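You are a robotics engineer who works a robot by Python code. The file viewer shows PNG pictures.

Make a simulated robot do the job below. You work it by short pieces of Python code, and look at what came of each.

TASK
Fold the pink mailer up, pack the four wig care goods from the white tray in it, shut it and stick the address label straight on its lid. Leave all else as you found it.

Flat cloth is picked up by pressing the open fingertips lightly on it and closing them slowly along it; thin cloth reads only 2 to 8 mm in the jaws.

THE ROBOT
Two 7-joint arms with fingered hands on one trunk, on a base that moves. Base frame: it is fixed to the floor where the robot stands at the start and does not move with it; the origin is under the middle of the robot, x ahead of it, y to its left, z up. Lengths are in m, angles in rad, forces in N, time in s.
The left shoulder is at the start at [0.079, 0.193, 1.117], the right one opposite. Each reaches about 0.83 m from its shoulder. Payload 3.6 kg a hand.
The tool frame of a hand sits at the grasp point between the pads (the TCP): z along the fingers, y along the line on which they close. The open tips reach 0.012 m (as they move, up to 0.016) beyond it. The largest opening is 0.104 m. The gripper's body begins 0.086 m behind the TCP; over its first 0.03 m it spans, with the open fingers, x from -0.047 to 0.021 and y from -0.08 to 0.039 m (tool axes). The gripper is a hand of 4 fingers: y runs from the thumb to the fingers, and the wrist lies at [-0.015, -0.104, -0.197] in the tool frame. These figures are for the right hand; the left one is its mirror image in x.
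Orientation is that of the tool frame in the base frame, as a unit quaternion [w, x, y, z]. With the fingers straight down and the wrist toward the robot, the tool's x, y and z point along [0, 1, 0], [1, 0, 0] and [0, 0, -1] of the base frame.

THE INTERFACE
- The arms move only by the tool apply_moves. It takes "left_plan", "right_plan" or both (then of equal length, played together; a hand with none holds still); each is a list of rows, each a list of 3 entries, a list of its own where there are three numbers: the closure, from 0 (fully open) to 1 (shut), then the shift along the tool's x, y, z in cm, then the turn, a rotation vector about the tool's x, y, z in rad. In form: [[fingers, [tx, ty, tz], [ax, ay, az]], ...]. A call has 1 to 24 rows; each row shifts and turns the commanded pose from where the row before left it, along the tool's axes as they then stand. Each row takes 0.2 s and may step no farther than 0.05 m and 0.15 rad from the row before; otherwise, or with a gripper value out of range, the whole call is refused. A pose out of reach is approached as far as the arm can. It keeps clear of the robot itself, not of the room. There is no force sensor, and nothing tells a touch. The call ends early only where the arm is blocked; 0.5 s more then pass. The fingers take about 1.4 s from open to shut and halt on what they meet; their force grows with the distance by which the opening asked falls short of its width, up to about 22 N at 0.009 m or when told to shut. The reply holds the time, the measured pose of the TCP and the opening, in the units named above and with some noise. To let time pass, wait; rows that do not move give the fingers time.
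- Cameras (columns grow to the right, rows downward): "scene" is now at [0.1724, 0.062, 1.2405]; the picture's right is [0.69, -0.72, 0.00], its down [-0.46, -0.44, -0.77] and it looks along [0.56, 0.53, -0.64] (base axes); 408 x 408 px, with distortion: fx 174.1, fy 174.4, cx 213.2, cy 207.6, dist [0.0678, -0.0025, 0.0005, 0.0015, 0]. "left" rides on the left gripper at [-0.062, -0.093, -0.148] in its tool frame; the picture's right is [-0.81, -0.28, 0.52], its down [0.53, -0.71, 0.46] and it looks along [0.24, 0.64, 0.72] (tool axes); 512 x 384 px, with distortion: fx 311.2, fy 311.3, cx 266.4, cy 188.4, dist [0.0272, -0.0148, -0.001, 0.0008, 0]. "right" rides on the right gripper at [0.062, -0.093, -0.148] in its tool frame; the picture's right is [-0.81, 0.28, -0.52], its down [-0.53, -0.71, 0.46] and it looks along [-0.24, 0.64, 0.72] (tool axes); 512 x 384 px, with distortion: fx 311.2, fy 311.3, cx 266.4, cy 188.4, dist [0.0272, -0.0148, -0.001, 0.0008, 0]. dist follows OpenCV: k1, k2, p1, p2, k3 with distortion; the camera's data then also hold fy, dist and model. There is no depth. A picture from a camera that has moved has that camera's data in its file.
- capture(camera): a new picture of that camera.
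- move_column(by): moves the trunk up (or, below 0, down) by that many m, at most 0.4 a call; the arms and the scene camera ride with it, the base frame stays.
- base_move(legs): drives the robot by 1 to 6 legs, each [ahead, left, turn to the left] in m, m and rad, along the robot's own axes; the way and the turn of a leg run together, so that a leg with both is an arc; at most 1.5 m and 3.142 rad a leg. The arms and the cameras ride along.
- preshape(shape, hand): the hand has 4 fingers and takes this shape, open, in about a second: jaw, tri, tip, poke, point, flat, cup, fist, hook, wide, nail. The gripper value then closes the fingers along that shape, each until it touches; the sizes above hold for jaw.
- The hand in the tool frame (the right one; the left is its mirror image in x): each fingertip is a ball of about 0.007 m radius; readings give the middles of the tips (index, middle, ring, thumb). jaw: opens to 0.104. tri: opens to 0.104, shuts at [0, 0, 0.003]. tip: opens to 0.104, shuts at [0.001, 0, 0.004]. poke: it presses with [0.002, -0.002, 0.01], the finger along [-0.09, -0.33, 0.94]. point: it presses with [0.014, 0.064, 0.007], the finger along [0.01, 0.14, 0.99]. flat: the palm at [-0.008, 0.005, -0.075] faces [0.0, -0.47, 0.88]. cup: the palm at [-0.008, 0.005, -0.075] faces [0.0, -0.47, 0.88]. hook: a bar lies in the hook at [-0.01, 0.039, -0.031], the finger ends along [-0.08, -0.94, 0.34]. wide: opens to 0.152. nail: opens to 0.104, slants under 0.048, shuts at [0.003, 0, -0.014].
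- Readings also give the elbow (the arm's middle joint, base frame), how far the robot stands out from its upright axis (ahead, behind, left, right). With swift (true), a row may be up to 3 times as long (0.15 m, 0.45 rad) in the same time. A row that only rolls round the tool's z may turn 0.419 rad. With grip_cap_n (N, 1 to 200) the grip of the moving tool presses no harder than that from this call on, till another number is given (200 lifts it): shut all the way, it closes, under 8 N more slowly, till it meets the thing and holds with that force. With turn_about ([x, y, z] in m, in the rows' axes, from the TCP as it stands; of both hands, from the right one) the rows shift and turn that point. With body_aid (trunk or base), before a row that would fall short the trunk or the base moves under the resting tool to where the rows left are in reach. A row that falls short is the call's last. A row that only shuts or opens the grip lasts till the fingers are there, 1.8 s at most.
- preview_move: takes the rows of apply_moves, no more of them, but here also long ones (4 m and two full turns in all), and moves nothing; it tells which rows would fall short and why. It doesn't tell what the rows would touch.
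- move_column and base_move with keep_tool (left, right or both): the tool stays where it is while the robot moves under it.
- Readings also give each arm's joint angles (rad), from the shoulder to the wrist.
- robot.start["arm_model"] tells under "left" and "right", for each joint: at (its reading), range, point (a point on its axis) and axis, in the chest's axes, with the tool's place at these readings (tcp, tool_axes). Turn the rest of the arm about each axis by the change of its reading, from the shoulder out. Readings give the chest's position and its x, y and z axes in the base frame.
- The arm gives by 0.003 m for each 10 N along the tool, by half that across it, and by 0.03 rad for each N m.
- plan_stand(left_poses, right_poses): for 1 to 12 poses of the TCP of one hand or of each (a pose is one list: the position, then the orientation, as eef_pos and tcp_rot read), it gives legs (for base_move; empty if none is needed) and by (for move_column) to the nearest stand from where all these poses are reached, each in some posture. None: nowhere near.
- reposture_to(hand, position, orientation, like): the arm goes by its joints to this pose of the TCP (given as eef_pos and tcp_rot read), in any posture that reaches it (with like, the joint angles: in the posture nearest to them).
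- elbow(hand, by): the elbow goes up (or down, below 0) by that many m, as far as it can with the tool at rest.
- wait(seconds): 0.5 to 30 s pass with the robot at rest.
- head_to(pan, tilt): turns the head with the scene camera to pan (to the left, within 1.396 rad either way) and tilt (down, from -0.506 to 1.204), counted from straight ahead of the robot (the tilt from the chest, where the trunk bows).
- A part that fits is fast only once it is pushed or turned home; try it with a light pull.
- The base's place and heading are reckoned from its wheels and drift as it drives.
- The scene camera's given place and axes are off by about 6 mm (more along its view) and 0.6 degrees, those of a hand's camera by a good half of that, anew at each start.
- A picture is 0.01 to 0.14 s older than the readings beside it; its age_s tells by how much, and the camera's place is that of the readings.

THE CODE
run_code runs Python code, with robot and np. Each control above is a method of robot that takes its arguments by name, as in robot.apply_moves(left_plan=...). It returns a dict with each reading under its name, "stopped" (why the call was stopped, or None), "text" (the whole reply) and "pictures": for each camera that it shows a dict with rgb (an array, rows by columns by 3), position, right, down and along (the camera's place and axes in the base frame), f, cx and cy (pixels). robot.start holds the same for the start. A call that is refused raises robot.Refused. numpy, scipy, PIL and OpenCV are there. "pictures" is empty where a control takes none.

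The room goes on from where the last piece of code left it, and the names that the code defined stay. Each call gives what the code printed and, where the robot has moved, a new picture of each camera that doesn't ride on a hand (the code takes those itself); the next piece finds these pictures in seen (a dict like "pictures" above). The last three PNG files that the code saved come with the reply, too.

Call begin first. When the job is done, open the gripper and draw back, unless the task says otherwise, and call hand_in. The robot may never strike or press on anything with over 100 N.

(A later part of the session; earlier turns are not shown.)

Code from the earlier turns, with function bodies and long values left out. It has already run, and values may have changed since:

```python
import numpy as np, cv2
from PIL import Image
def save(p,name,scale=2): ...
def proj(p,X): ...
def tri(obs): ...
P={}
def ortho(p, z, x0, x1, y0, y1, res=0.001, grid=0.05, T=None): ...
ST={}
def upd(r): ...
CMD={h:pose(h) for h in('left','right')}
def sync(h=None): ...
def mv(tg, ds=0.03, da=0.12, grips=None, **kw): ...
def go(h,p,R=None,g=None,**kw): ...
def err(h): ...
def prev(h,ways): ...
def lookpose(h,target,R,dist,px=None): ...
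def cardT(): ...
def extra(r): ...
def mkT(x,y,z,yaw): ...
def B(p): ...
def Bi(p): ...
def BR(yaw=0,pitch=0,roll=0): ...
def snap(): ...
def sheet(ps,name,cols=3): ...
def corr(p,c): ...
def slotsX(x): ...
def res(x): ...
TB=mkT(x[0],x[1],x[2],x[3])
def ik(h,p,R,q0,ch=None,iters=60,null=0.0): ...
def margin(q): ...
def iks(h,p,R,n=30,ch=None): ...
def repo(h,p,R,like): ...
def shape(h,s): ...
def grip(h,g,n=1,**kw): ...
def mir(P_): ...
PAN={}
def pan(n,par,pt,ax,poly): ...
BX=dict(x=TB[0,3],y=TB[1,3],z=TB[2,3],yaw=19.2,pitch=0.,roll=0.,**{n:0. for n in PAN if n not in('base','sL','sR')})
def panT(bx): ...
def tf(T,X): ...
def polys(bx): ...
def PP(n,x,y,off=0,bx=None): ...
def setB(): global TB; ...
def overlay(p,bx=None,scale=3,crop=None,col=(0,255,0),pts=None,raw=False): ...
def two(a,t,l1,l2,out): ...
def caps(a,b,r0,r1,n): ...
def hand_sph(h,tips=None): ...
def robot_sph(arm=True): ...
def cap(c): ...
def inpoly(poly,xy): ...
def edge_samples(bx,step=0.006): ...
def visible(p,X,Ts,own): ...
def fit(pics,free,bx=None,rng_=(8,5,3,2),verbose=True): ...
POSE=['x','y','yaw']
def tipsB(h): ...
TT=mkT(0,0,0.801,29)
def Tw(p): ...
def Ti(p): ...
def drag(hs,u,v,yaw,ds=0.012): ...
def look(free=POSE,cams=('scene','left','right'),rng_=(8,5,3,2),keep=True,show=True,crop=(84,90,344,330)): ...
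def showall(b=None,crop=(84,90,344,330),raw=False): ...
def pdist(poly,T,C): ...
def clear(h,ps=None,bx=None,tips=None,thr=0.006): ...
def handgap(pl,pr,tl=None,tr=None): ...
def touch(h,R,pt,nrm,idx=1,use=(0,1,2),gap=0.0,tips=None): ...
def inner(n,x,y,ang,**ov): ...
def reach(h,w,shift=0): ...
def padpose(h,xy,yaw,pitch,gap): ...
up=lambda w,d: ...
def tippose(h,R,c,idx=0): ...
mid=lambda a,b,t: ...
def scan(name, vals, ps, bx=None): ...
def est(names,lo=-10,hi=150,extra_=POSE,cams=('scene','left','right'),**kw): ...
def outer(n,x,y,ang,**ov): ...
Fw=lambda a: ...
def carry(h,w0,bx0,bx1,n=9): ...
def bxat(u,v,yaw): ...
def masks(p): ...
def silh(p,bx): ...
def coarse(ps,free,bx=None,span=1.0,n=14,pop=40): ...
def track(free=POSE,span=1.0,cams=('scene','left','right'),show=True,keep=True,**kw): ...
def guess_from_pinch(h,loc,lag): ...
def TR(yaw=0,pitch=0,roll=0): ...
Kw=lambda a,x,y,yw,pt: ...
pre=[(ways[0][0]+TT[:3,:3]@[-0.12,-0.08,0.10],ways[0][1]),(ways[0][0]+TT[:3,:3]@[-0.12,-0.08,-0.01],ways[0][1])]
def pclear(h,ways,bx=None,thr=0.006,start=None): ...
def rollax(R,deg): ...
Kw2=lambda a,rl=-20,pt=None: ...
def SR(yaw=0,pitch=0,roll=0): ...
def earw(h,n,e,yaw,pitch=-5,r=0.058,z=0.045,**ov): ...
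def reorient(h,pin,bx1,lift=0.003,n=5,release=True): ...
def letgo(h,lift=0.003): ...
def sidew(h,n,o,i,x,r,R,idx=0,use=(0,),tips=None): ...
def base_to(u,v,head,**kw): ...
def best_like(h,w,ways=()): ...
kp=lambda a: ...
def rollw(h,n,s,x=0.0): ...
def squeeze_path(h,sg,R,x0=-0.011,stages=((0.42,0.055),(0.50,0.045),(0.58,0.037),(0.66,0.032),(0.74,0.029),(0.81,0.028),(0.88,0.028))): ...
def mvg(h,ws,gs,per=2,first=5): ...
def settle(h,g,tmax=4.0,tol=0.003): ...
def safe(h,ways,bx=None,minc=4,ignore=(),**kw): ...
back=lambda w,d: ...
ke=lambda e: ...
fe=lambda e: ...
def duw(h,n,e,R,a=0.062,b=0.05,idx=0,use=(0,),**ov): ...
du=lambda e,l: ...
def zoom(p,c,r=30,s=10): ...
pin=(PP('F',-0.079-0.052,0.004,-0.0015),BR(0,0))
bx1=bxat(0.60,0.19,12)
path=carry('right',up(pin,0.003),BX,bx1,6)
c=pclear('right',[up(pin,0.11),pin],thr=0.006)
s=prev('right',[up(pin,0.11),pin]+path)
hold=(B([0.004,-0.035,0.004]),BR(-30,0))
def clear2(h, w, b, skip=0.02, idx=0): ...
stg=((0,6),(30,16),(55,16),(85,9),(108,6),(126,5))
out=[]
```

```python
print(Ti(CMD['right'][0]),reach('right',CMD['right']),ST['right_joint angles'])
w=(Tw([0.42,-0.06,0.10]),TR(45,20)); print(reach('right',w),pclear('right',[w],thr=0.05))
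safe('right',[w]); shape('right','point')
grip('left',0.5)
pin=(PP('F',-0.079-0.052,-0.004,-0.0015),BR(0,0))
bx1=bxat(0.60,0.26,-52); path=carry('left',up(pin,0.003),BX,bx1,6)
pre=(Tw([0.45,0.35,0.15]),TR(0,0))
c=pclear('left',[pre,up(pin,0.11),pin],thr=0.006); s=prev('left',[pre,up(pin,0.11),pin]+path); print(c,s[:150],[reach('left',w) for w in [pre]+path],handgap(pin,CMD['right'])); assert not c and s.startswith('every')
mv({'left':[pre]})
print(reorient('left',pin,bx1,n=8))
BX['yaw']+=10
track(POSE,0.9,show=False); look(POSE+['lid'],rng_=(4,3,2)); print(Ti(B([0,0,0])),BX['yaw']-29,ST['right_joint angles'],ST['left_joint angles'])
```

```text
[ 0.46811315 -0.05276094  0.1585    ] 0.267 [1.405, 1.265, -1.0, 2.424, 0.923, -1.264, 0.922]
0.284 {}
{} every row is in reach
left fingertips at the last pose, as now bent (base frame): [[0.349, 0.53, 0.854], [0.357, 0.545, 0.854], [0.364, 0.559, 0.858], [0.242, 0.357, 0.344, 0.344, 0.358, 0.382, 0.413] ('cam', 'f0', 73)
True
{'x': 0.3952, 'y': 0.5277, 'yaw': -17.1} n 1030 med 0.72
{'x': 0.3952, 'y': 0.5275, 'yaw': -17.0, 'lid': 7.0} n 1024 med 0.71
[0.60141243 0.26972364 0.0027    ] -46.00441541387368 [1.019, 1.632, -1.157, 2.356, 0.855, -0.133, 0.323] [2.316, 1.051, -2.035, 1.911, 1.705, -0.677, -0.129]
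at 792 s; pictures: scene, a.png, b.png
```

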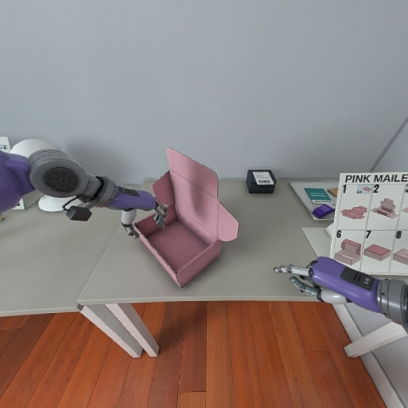

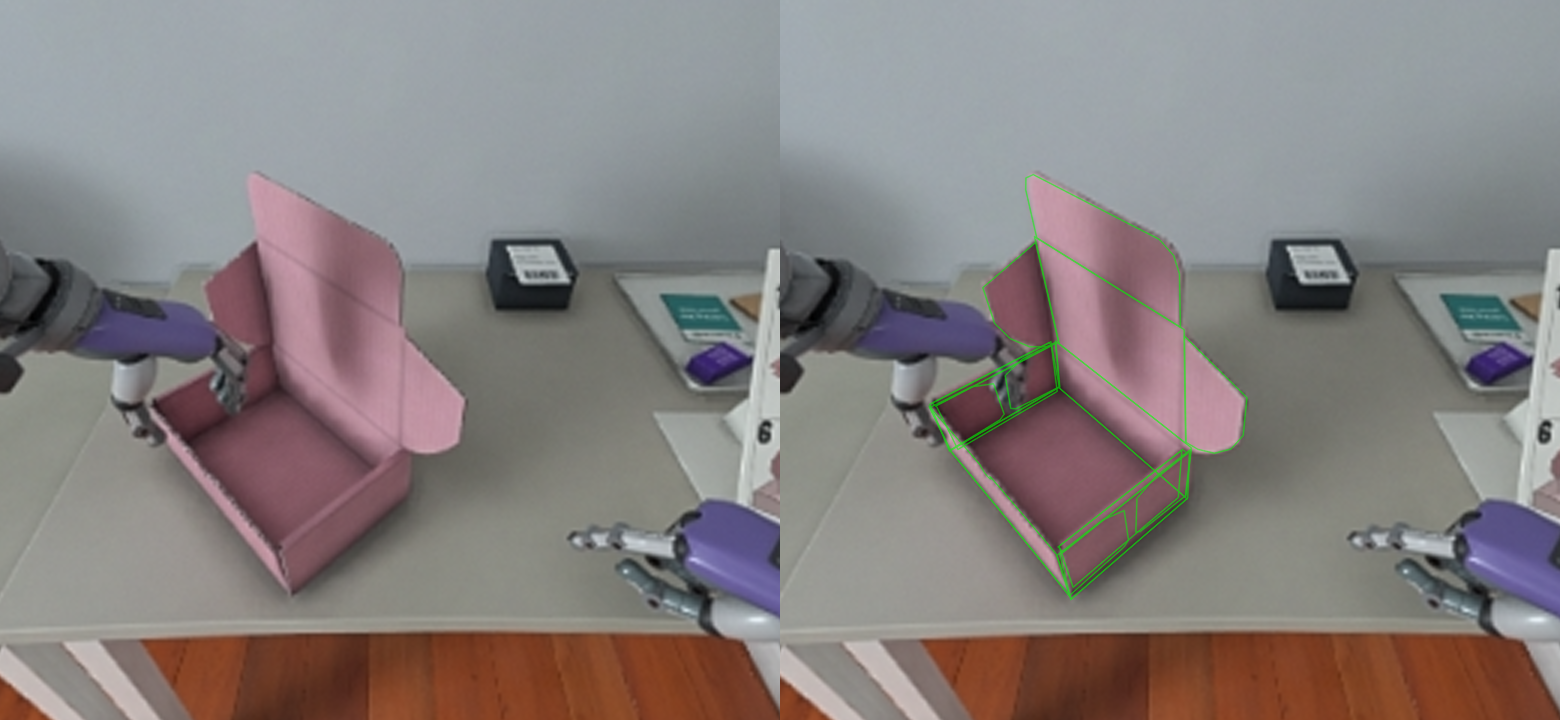

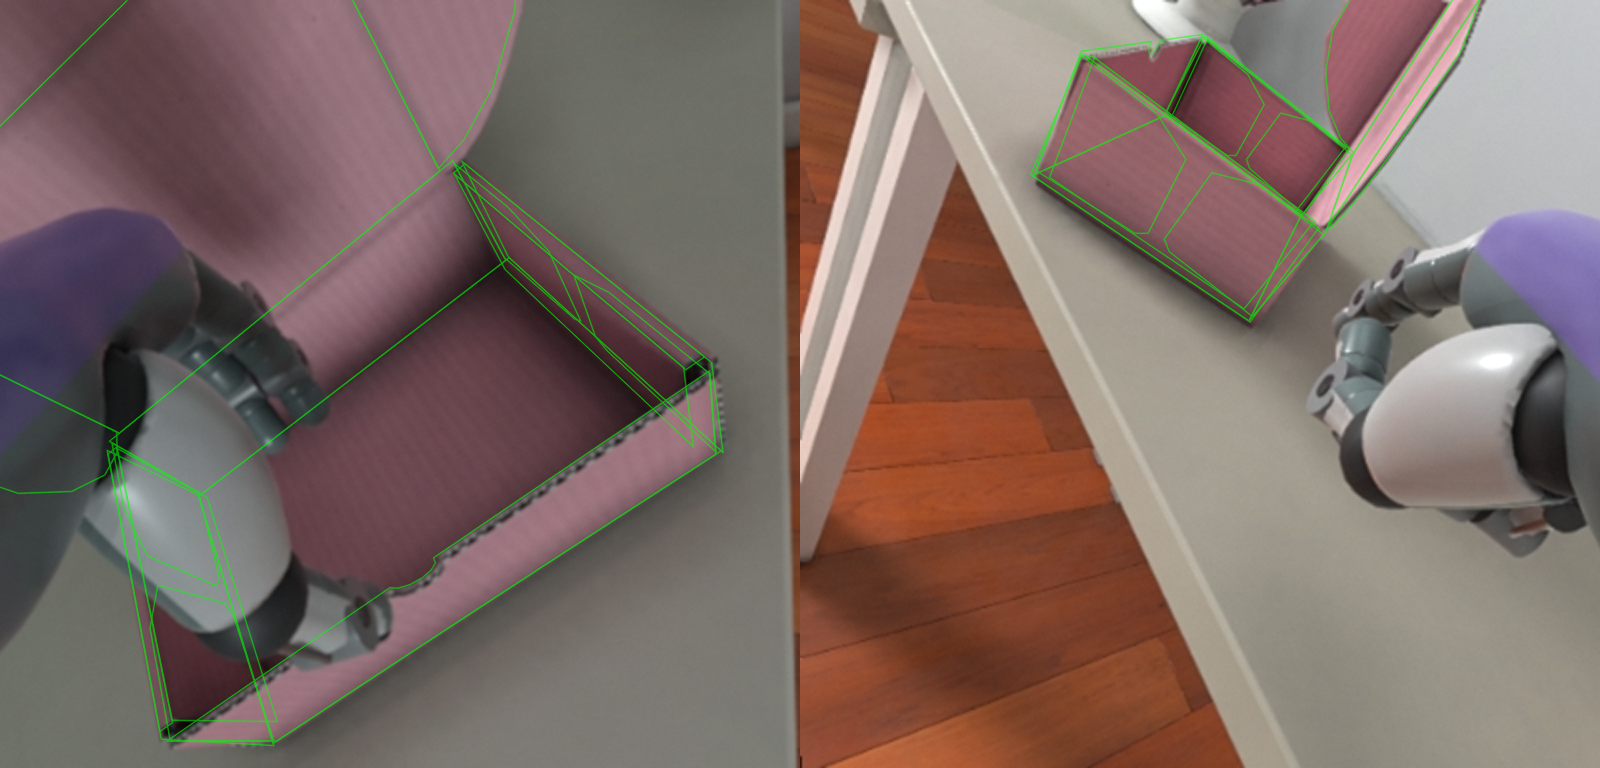

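```python
SIDE=90
grip('left',0.0)
hold=(B([0.005,-0.053,0.004]),BR(0,0))
du=lambda e,l:duw('right','duR',e,SR(np.interp(e,[0,30,60,90,110,123],[16,16,10,0,-6,-10]),45),lid=l,b=0.052)
for e,l in((-22,6),(0,6),(30,16),(55,15),(85,8),(108,5),(126,4)):
    w=du(e,l); b=dict(BX,duR=max(e,0),lid=l)
    print(e,reach('right',w),clear2('right',w,b),clear('right',w,b,thr=0.05).get('card'),handgap(hold,w),np.round(Ti(w[0]+w[1]@[-0.015,-0.104,-0.197]),2))
print(reach('left',hold),clear('left',up(hold,0.007),dict(BX,duR=126,lid=18),thr=0.02))
print(prev('right',[du(e,l) for e,l in((-22,6),(0,6),(30,16),(55,15),(85,8),(108,5),(126,4))])[:200]); print(Ti(ST['right_elbow']))
```

```text
-22 0.43 (27, 'duR', 'f0') ('wr', 14) ('palm', 'f0', 118) [ 0.46 -0.16  0.17]
0 0.413 (8, 'duR', 'f0') ('wr', 33) ('palm', 'f0', 113) [ 0.44 -0.15  0.17]
30 0.389 (18, 'duR', 'f0') None ('palm', 'f0', 97) [ 0.42 -0.12  0.16]
55 0.367 (21, 'duR', 'f0') None ('palm', 'f0', 81) [ 0.39 -0.09  0.16]
85 0.343 (21, 'duR', 'f0') None ('palm', 'f0', 62) [ 0.37 -0.05  0.16]
108 0.337 (21, 'duR', 'f0') None ('palm', 'f0', 48) [ 0.36 -0.01  0.17]
126 0.34 (19, 'duR', 'f0') None ('palm', 'f0', 42) [0.36 0.01 0.17]
0.437 {'base': ('f1', 0), 'F': ('th', 16), 'K': ('f1', 8), 'duR': ('palm', 12), 'table': ('f1', 2)}
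every row is in reach
right fingertips at the last pose, as now bent (base frame): [[0.403, 0.428, 0.945], [0.384, 0.337, 0.936], [0.394, 0.325, 0.938], [0.382, 0.392, 0.941]]
[ 0.11946836 -0.356863    0.3882    ]
at 797 s; pictures: scene
```

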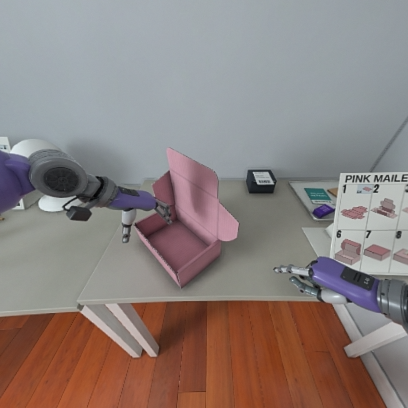

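```python
M=TB[:3,:3]
safe('left',[(hold[0]+M@[-0.02,0,0.14],hold[1]),up(hold,0.10),(hold[0]+M@[-0.003,0,0.03],hold[1]),up(hold,0.012)],minc=3)
go('left',*hold,ds=0.006); print(err('left'))
w0=du(-16,6)
safe('right',[(w0[0]+M@[-0.01,-0.04,0],SR(8,40)),w0],ignore=('card',))
ws=[du(e,l) for e,l in((0,6),(12,11),(28,16),(42,17),(55,15),(70,12),(85,8),(98,5))]
s=prev('right',ws); assert s.startswith('every'),s
print(mv({'right':ws},ds=0.005),err('right'),err('left'))
BX.update(duR=97,lid=9); look(POSE+['duR','lid'],rng_=(8,5,3,2)); print(ST['right_joint angles'],Ti(B([0,0,0])),BX['yaw']-29)
```

```text
(array([3.4, 2. , 7.1]), array([-0.3, -1.2,  0. ]))
True (array([-0.4, -2.2, -1.1]), array([ 0.4,  0. , -0. ])) (array([4.3, 0.6, 7.7]), array([-0.2, -1.1,  0. ]))
{'x': 0.3987, 'y': 0.5251, 'yaw': -16.7, 'duR': 96.8, 'lid': 6.3} n 656 med 0.66
[0.426, 0.494, -0.408, 2.14, 0.719, -0.44, -0.257] [0.6032773  0.26595714 0.0027    ] -45.69948275230591
at 811 s; pictures: scene, a.png, b.png
```

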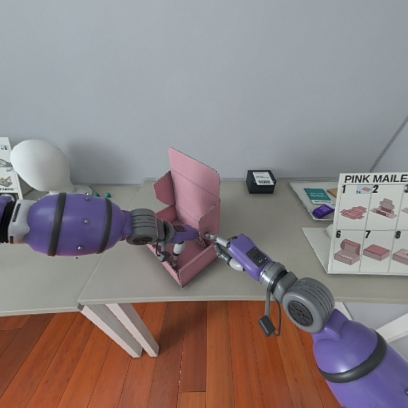

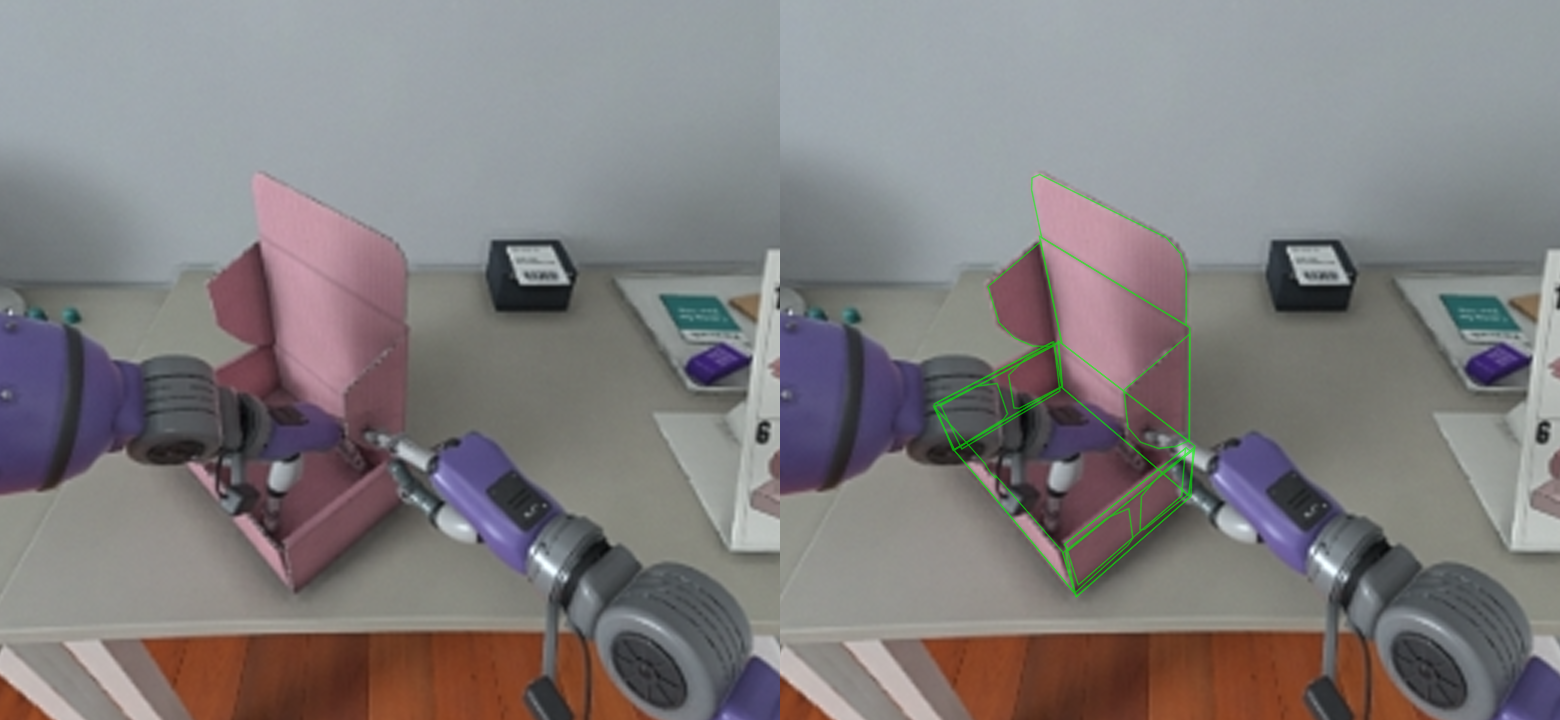

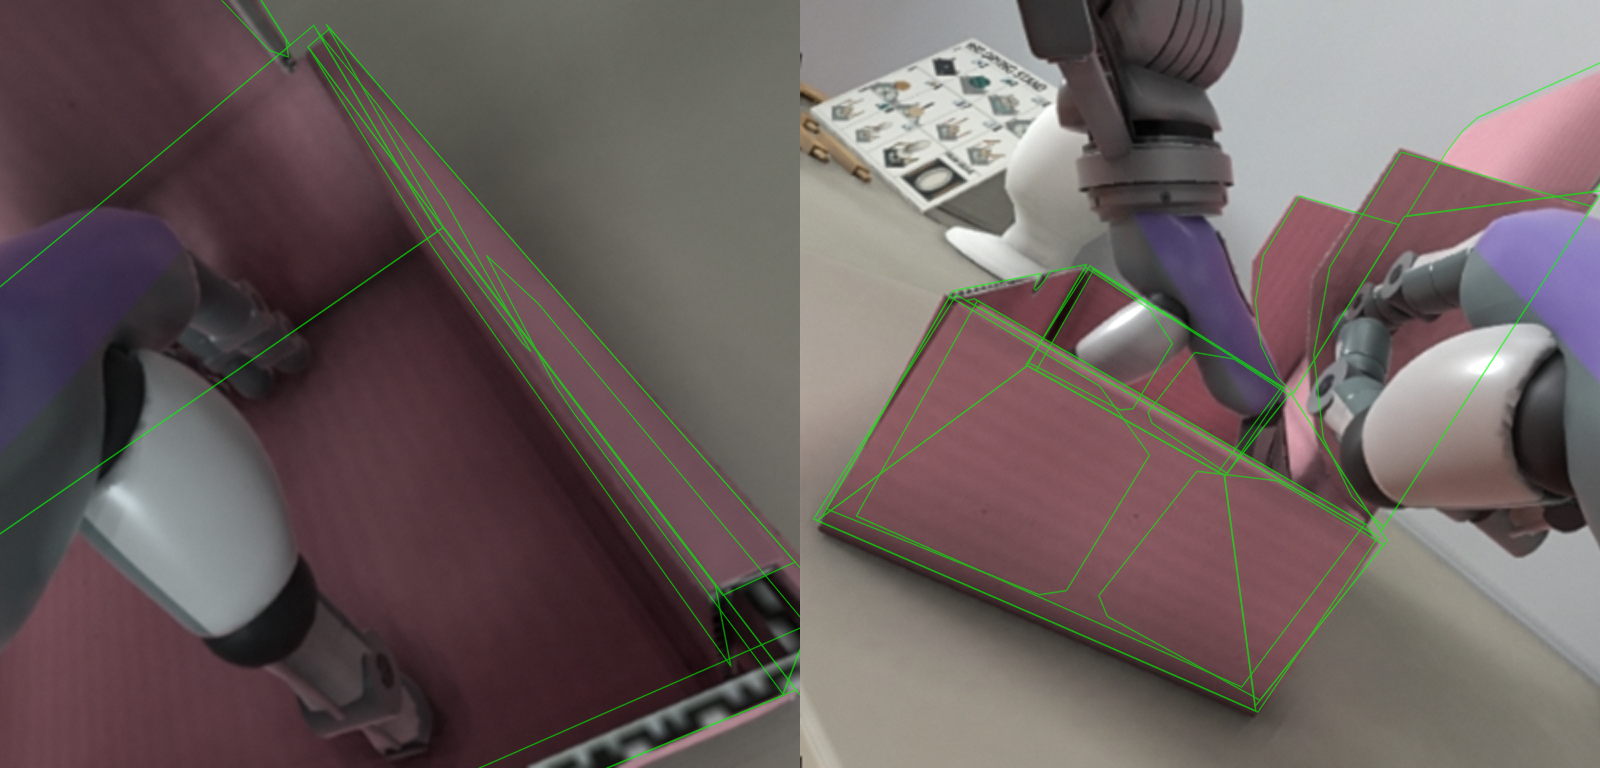

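```python
BX.update(x=0.3975,y=0.526); setB()
print(mv({'right':[du(108,5),du(118,4)]},ds=0.005),mv({'right':[du(125,4)]},ds=0.003),err('right'))
print(mv({'right':[du(105,5),du(88,5),du(65,5)]},ds=0.008))
BX.update(duR=88,lid=6); look(POSE+['duR','lid'],rng_=(8,5,3,2),show=False)
c1=PP('duR',0.283,-0.186,-0.003); c0=PP('duR',0.307,-0.1145,-0.003); cm=(c0+c1)/2
print(proj(P['s'],[c0,c1]),proj(P['r'],[c0,c1]))
Image.fromarray(np.hstack([zoom(P['s'],proj(P['s'],cm)[0],25,12),cv2.resize(zoom(P['r'],proj(P['r'],cm)[0],75,4),(600,600))])).save('a.png'); save(P['l'],'b.png')
```

```text
True True (array([-1.1, -1.9,  0.8]), array([-0.2,  0. ,  0.2]))
True
{'x': 0.3984, 'y': 0.5252, 'yaw': -16.3, 'duR': 83.2, 'lid': 5.2} n 637 med 0.52
[[221.86623993 200.4274951 ]
 [204.3926856  222.36845919]] [[378.10354256 102.68408781]
 [289.79586535  73.97542317]]
at 818 s; pictures: scene, a.png, b.png
```

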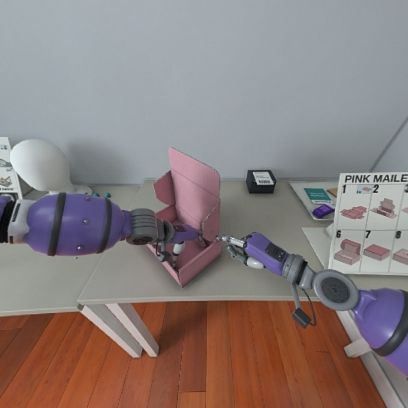

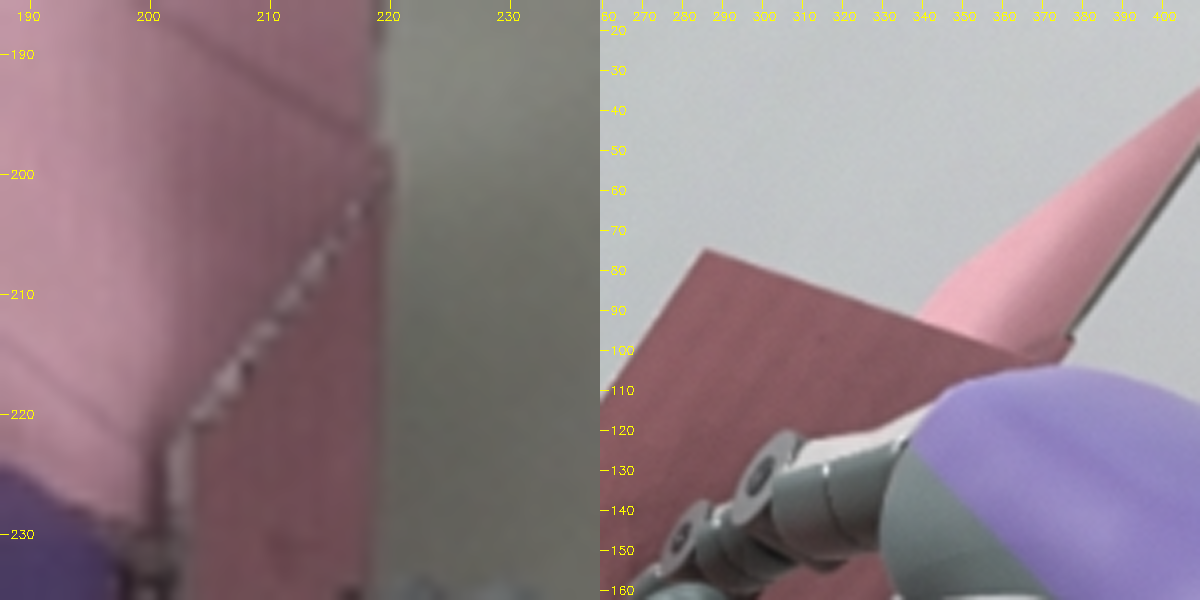

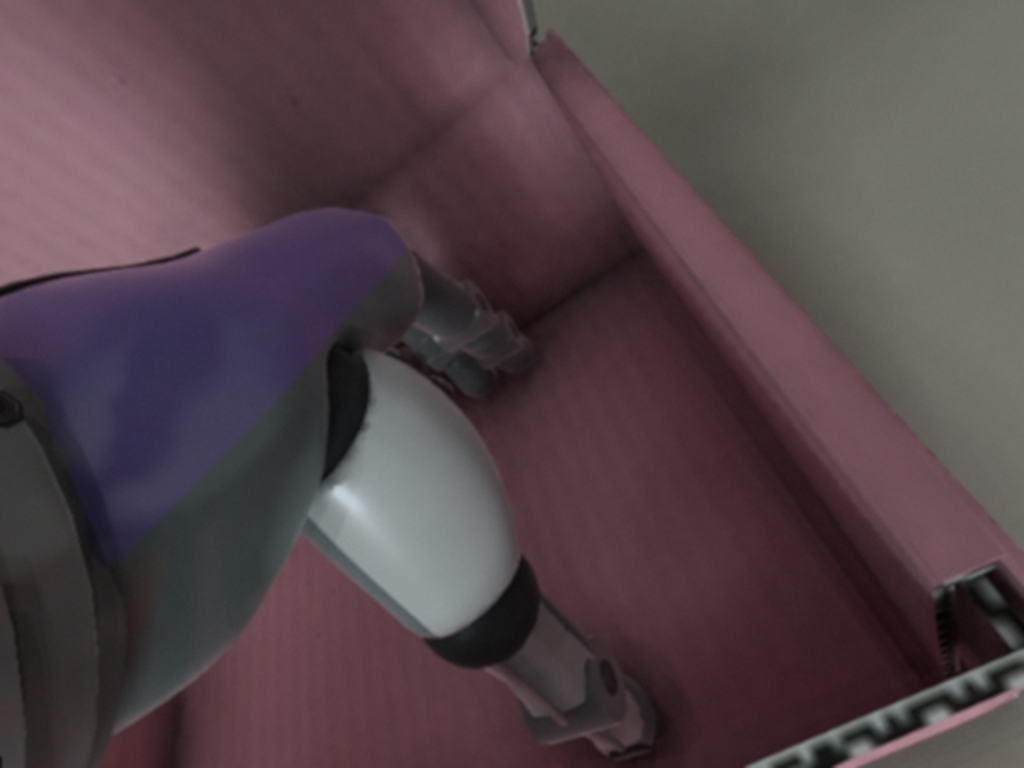

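```python
X1,r1=tri([(P['s'],(203.5,221.5)),(P['r'],(285.8,74.3))]); X0,r0=tri([(P['s'],(220,200.5)),(P['r'],(373.5,103.8))])
print(Bi(X1),r1,Bi(X0),r0); d=Bi(X1)-Bi(X0); print(np.degrees(np.arctan2(-d[0],-d[1])))
```

```text
[ 0.01209005 -0.12250251  0.20272162] [array([-0.4,  0.5]), array([2. , 0.1])] [ 0.08215387 -0.11304752  0.22630428] [array([ 0.1, -0.1]), array([-0.5, -0. ])]
82.31446491366336
at 818 s; pictures: none, as the robot has not moved
```

```python
print(clear('left',up(hold,0.007),dict(BX,duR=135,lid=5),thr=0.03),handgap(hold,du(133,4)))
print(mv({'right':[du(85,5),du(105,5),du(120,4)]},ds=0.008),mv({'right':[du(133,4)]},ds=0.003))
print(mv({'right':[du(112,5),du(88,5),du(65,5)]},ds=0.008))
look(None,show=False)
Image.fromarray(np.hstack([zoom(P['s'],proj(P['s'],cm)[0],25,12),cv2.resize(zoom(P['r'],proj(P['r'],cm)[0],75,4),(600,600))])).save('a.png'); save(P['l'],'b.png')
```

```text
{'base': ('f1', 0), 'F': ('th', 14), 'K': ('f2', 13), 'duR': ('palm', 24), 'table': ('f1', 2)} ('palm', 'f0', 44)
True True
True
at 825 s; pictures: scene, a.png, b.png
```

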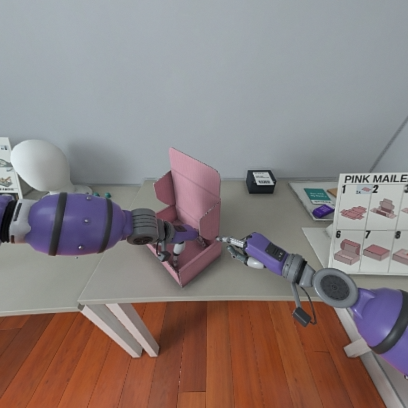

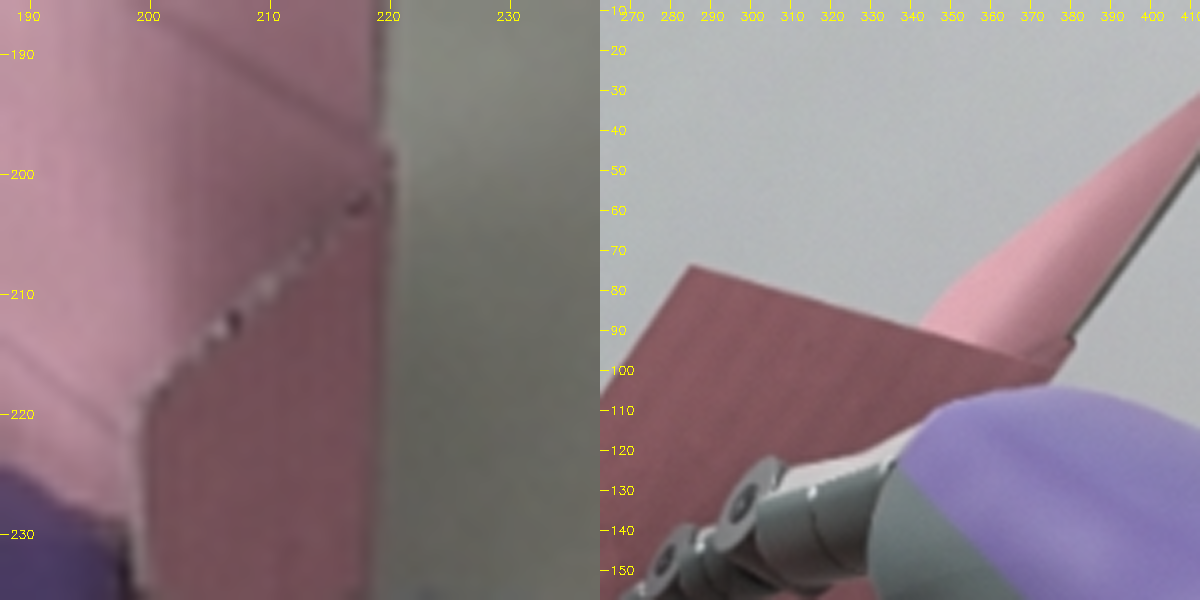

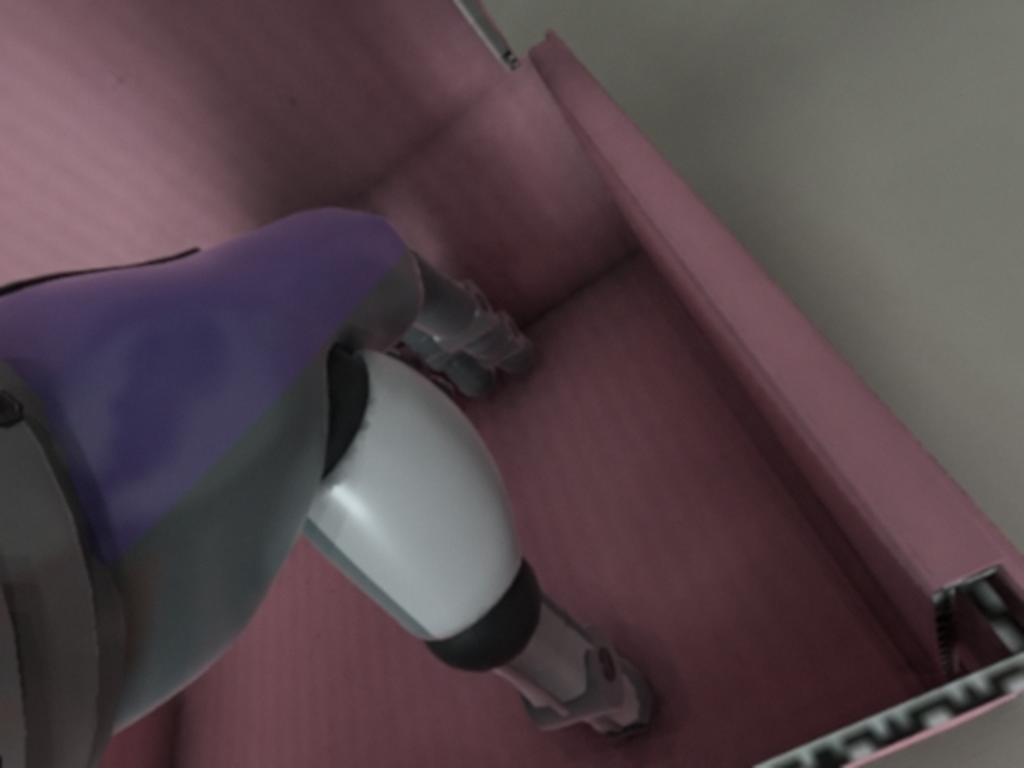

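```python
BX.update(duR=90,lid=5.5)
safe('right',[(Tw([0.44,0.0,0.11]),TR(45,30)),(Tw([0.42,-0.06,0.10]),TR(45,20))]); shape('right','jaw')
M=TB[:3,:3]
go('left',CMD['left'][0]+M@[-0.003,0,0.02],ds=0.01)
safe('left',[(CMD['left'][0]+M@[-0.004,0.01,0.075],CMD['left'][1]),(B([-0.06,-0.004,0.14]),BR(0,0))],minc=2)
grip('left',0.5)
look(POSE+['lid'],rng_=(4,3,2),show=False)
pin=(PP('F',-0.079-0.052,-0.004,-0.0015),BR(0,0))
bx1=bxat(0.63,0.25,20); path=carry('left',up(pin,0.003),BX,bx1,6)
c=pclear('left',[up(pin,0.11),pin],thr=0.006); s=prev('left',[up(pin,0.11),pin]+path); print(c,s[:150],[reach('left',w) for w in path],min(handgap(w,CMD['right'])[2] for w in path)); assert not c and s.startswith('every')
print(reorient('left',pin,bx1,n=8))
BX['yaw']-=4
track(POSE,0.9,show=False); look(POSE+['lid'],rng_=(4,3,2)); print(Ti(B([0,0,0])),BX['yaw']-29,ST['right_joint angles'],ST['left_joint angles'])
```

```text
{'x': 0.3996, 'y': 0.5279, 'yaw': -16.6, 'lid': 5.4} n 914 med 0.51
{} every row is in reach
left fingertips at the last pose, as now bent (base frame): [[0.406, 0.481, 0.854], [0.393, 0.492, 0.854], [0.382, 0.503, 0.857] [0.378, 0.362, 0.355, 0.358, 0.371, 0.393] 127
True
{'x': 0.4263, 'y': 0.5224, 'yaw': 50.3} n 808 med 0.53
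{'x': 0.4262, 'y': 0.5225, 'yaw': 50.3, 'lid': 6.0} n 805 med 0.55
[0.62606324 0.25042518 0.0027    ] 21.301130965968063 [-0.449, 1.405, 0.414, 2.354, 1.243, -0.3, -0.133] [2.023, 0.55, -1.658, 2.005, 0.892, -1.641, 1.805]
at 851 s; pictures: scene, a.png, b.png
```

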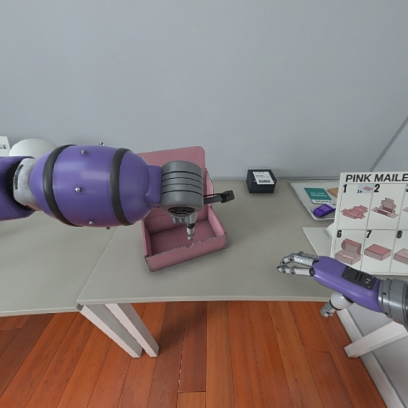

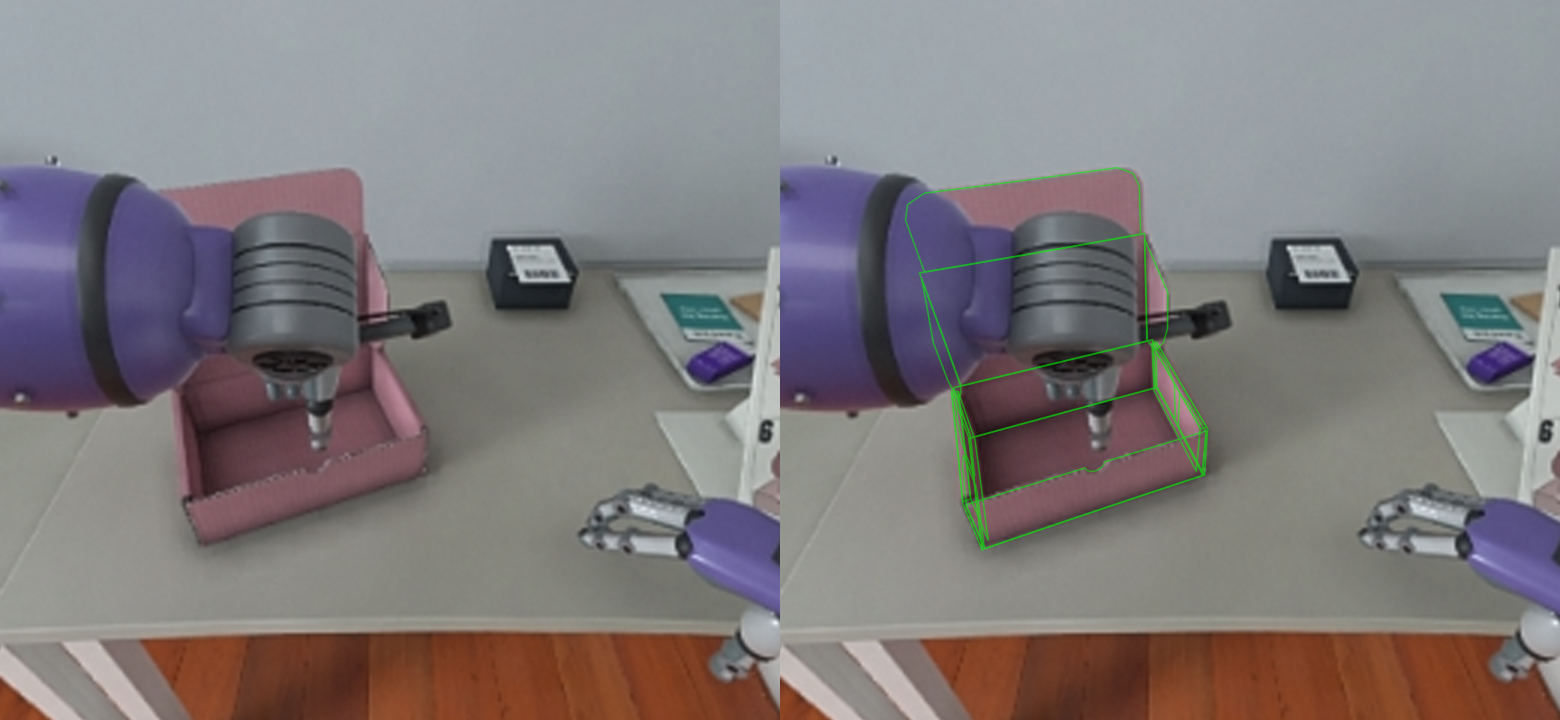

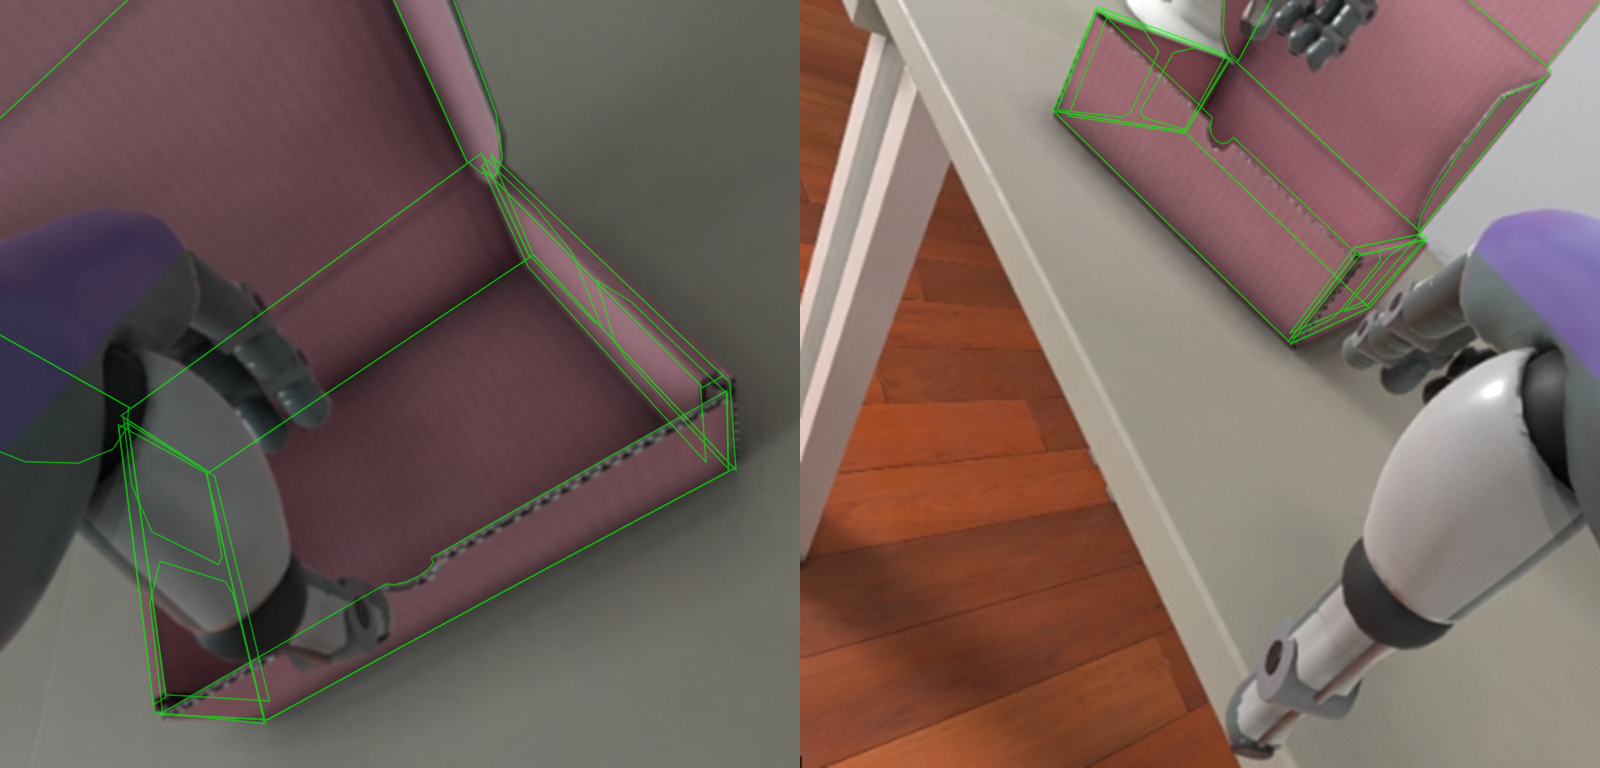

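```python
safe('left',[(Tw([0.50,0.30,0.20]),TR(-5,10))])
print(ST['trunk travel left (down, up)'])
r=upd(robot.move_column(by=0.10)); sync(); print(r['stopped'],extra(r),ST['chest position'],ST['chest axes'],ST['trunk travel left (down, up)'])
for h in('left','right'): print(h,Ti(CMD[h][0]),ST[h+'_joint angles'],reach(h,CMD[h]))
upd(robot.head_to(pan=-0.45,tilt=0.55))
P['s']=cap('scene'); save(P['s'],'a.png',3)
Image.fromarray(ortho(P['s'],0.01,0.45,1.08,-0.72,0.1,res=0.001,T=TT)).save('b.png')
```

```text
[-0.42, 0.116]
None [] [-0.0363, 0.1498, 1.302] [[0.8579, 0.4766, -0.192], [-0.4856, 0.8742, -0.0001], [0.1678, 0.0933, 0.9814]] [-0.52, 0.016]
left [0.50248986 0.30091716 0.2984    ] [1.225, 0.948, -1.035, 2.267, 0.661, -1.436, 1.075] 0.309
right [ 0.41951569 -0.05875153  0.198     ] [0.112, 1.356, -0.351, 2.189, 1.354, -0.372, -0.248] 0.327
at 855 s; pictures: scene, a.png, b.png
```

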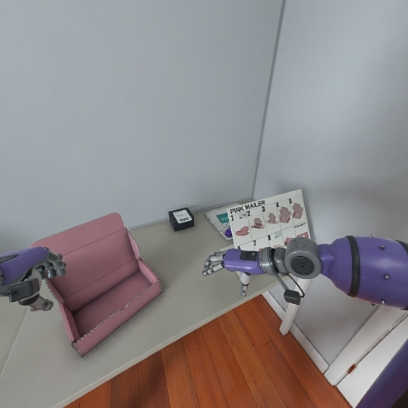

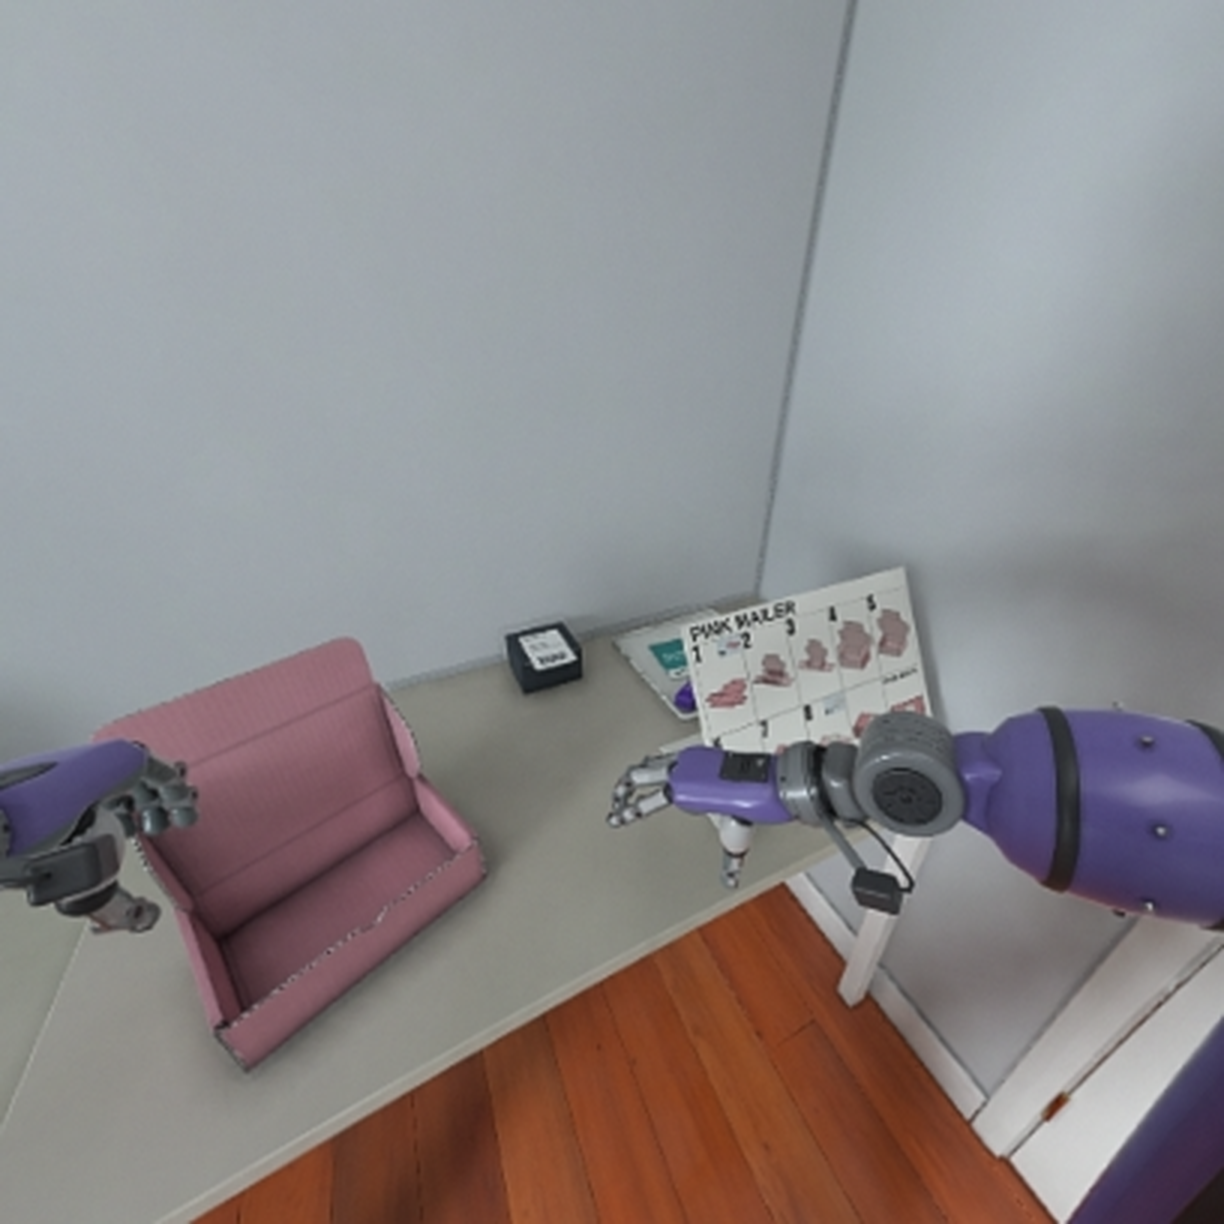

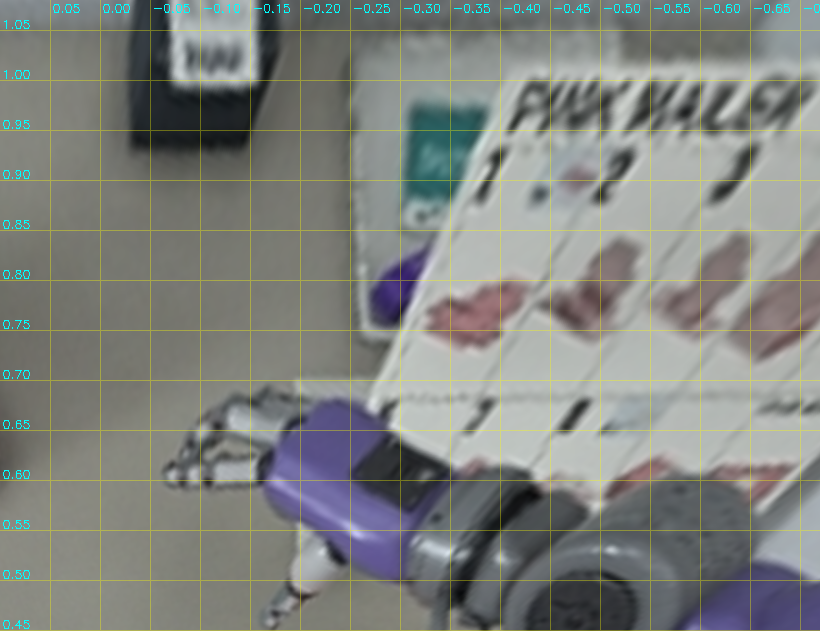

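```python
tg=Tw([0.88,-0.39,0.0])
for h in('left','right'):
  for yw,pt in((-20,15),(-35,25),(-55,15),(-70,25)):
    for dist in(0.45,0.55):
      R=TR(yw,pt); p,c,dw=lookpose(h,tg,R,dist); w=(p,R)
      print(h,yw,pt,dist,'tcp',np.round(Ti(p),2),'cam',np.round(Ti(c),2),reach(h,w),clear(h,w,thr=0.04))
```

```text
left -20 15 0.45 tcp [ 0.7  -0.18  0.12] cam [ 0.56 -0.19  0.24] 0.707 {'card': ('cam', -19)}
left -20 15 0.55 tcp [ 0.63 -0.13  0.17] cam [ 0.48 -0.15  0.29] 0.612 {'card': ('f0', 39)}
left -35 25 0.45 tcp [ 0.75 -0.13  0.08] cam [ 0.59 -0.09  0.17] 0.712 {}
left -35 25 0.55 tcp [ 0.68 -0.06  0.12] cam [ 0.53 -0.03  0.21] 0.615 {}
left -55 15 0.45 tcp [ 0.85 -0.11  0.12] cam [ 0.73 -0.04  0.24] 0.815 {}
left -55 15 0.55 tcp [ 0.82 -0.03  0.17] cam [0.7  0.04 0.29] 0.744 {}
left -70 25 0.45 tcp [ 0.92 -0.1   0.08] cam [0.81 0.02 0.17] 0.903 {}
left -70 25 0.55 tcp [ 0.91 -0.01  0.12] cam [0.8  0.11 0.21] 0.855 {'lid': ('cam', 38), 'duR': ('cam', 38)}
right -20 15 0.45 tcp [ 0.6  -0.44  0.12] cam [ 0.5  -0.34  0.24] 0.574 {'card': ('wr', -32)}
right -20 15 0.55 tcp [ 0.52 -0.43  0.18] cam [ 0.42 -0.33  0.3 ] 0.492 {'card': ('palm', -13)}
right -35 25 0.45 tcp [ 0.59 -0.36  0.08] cam [ 0.5  -0.22  0.17] 0.518 {'card': ('cam', -22)}
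right -35 25 0.55 tcp [ 0.5  -0.32  0.12] cam [ 0.42 -0.18  0.21] 0.421 {'card': ('palm', -11)}
right -55 15 0.45 tcp [ 0.63 -0.27  0.12] cam [ 0.6  -0.13  0.24] 0.524 {'card': ('wr', -32)}
right -55 15 0.55 tcp [ 0.56 -0.21  0.18] cam [ 0.54 -0.07  0.3 ] 0.437 {'card': ('palm', -14)}
right -70 25 0.45 tcp [ 0.66 -0.19  0.08] cam [ 0.67 -0.03  0.17] 0.596 {'card': ('palm', -11)}
right -70 25 0.55 tcp [ 0.61 -0.11  0.12] cam [0.62 0.05 0.21] 0.544 {'card': ('f2', 18)}
at 855 s; pictures: none, as the robot has not moved
```

```python
P['sA']=P['s']
for h,w in(('right',(Tw([0.52,-0.02,0.37]),TR(10,20))),('left',(Tw([0.52,0.30,0.38]),TR(-10,20)))):
    print(h,reach(h,w),prev(h,[w])[:120],pclear(h,[w],thr=0.03))
safe('left',[(Tw([0.52,0.30,0.38]),TR(-10,20))]); safe('right',[(Tw([0.52,-0.02,0.37]),TR(10,20))])
upd(robot.head_to(pan=-1.39,tilt=0.4))
P['s']=cap('scene'); save(P['s'],'a.png',3)
for h in('left','right'): print(h,Ti(ST[h+'_elbow']),ST[h+'_joint angles'])
```

```text
right 0.301 every row is in reach
right fingertips at the last pose, as now bent (base frame): [[0.504, 0.273, 1.189], [0.515, 0.261 {}
left 0.301 every row is in reach
left fingertips at the last pose, as now bent (base frame): [[0.341, 0.518, 1.19], [0.335, 0.533,  {}
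left [0.23843321 0.58917639 0.4321    ] [1.318, 0.984, -0.923, 2.302, 0.717, -1.377, 0.986]
right [ 0.22723583 -0.25835928  0.3452    ] [0.922, 0.801, -0.452, 2.304, 0.639, -1.518, 0.689]
at 860 s; pictures: scene, a.png
```

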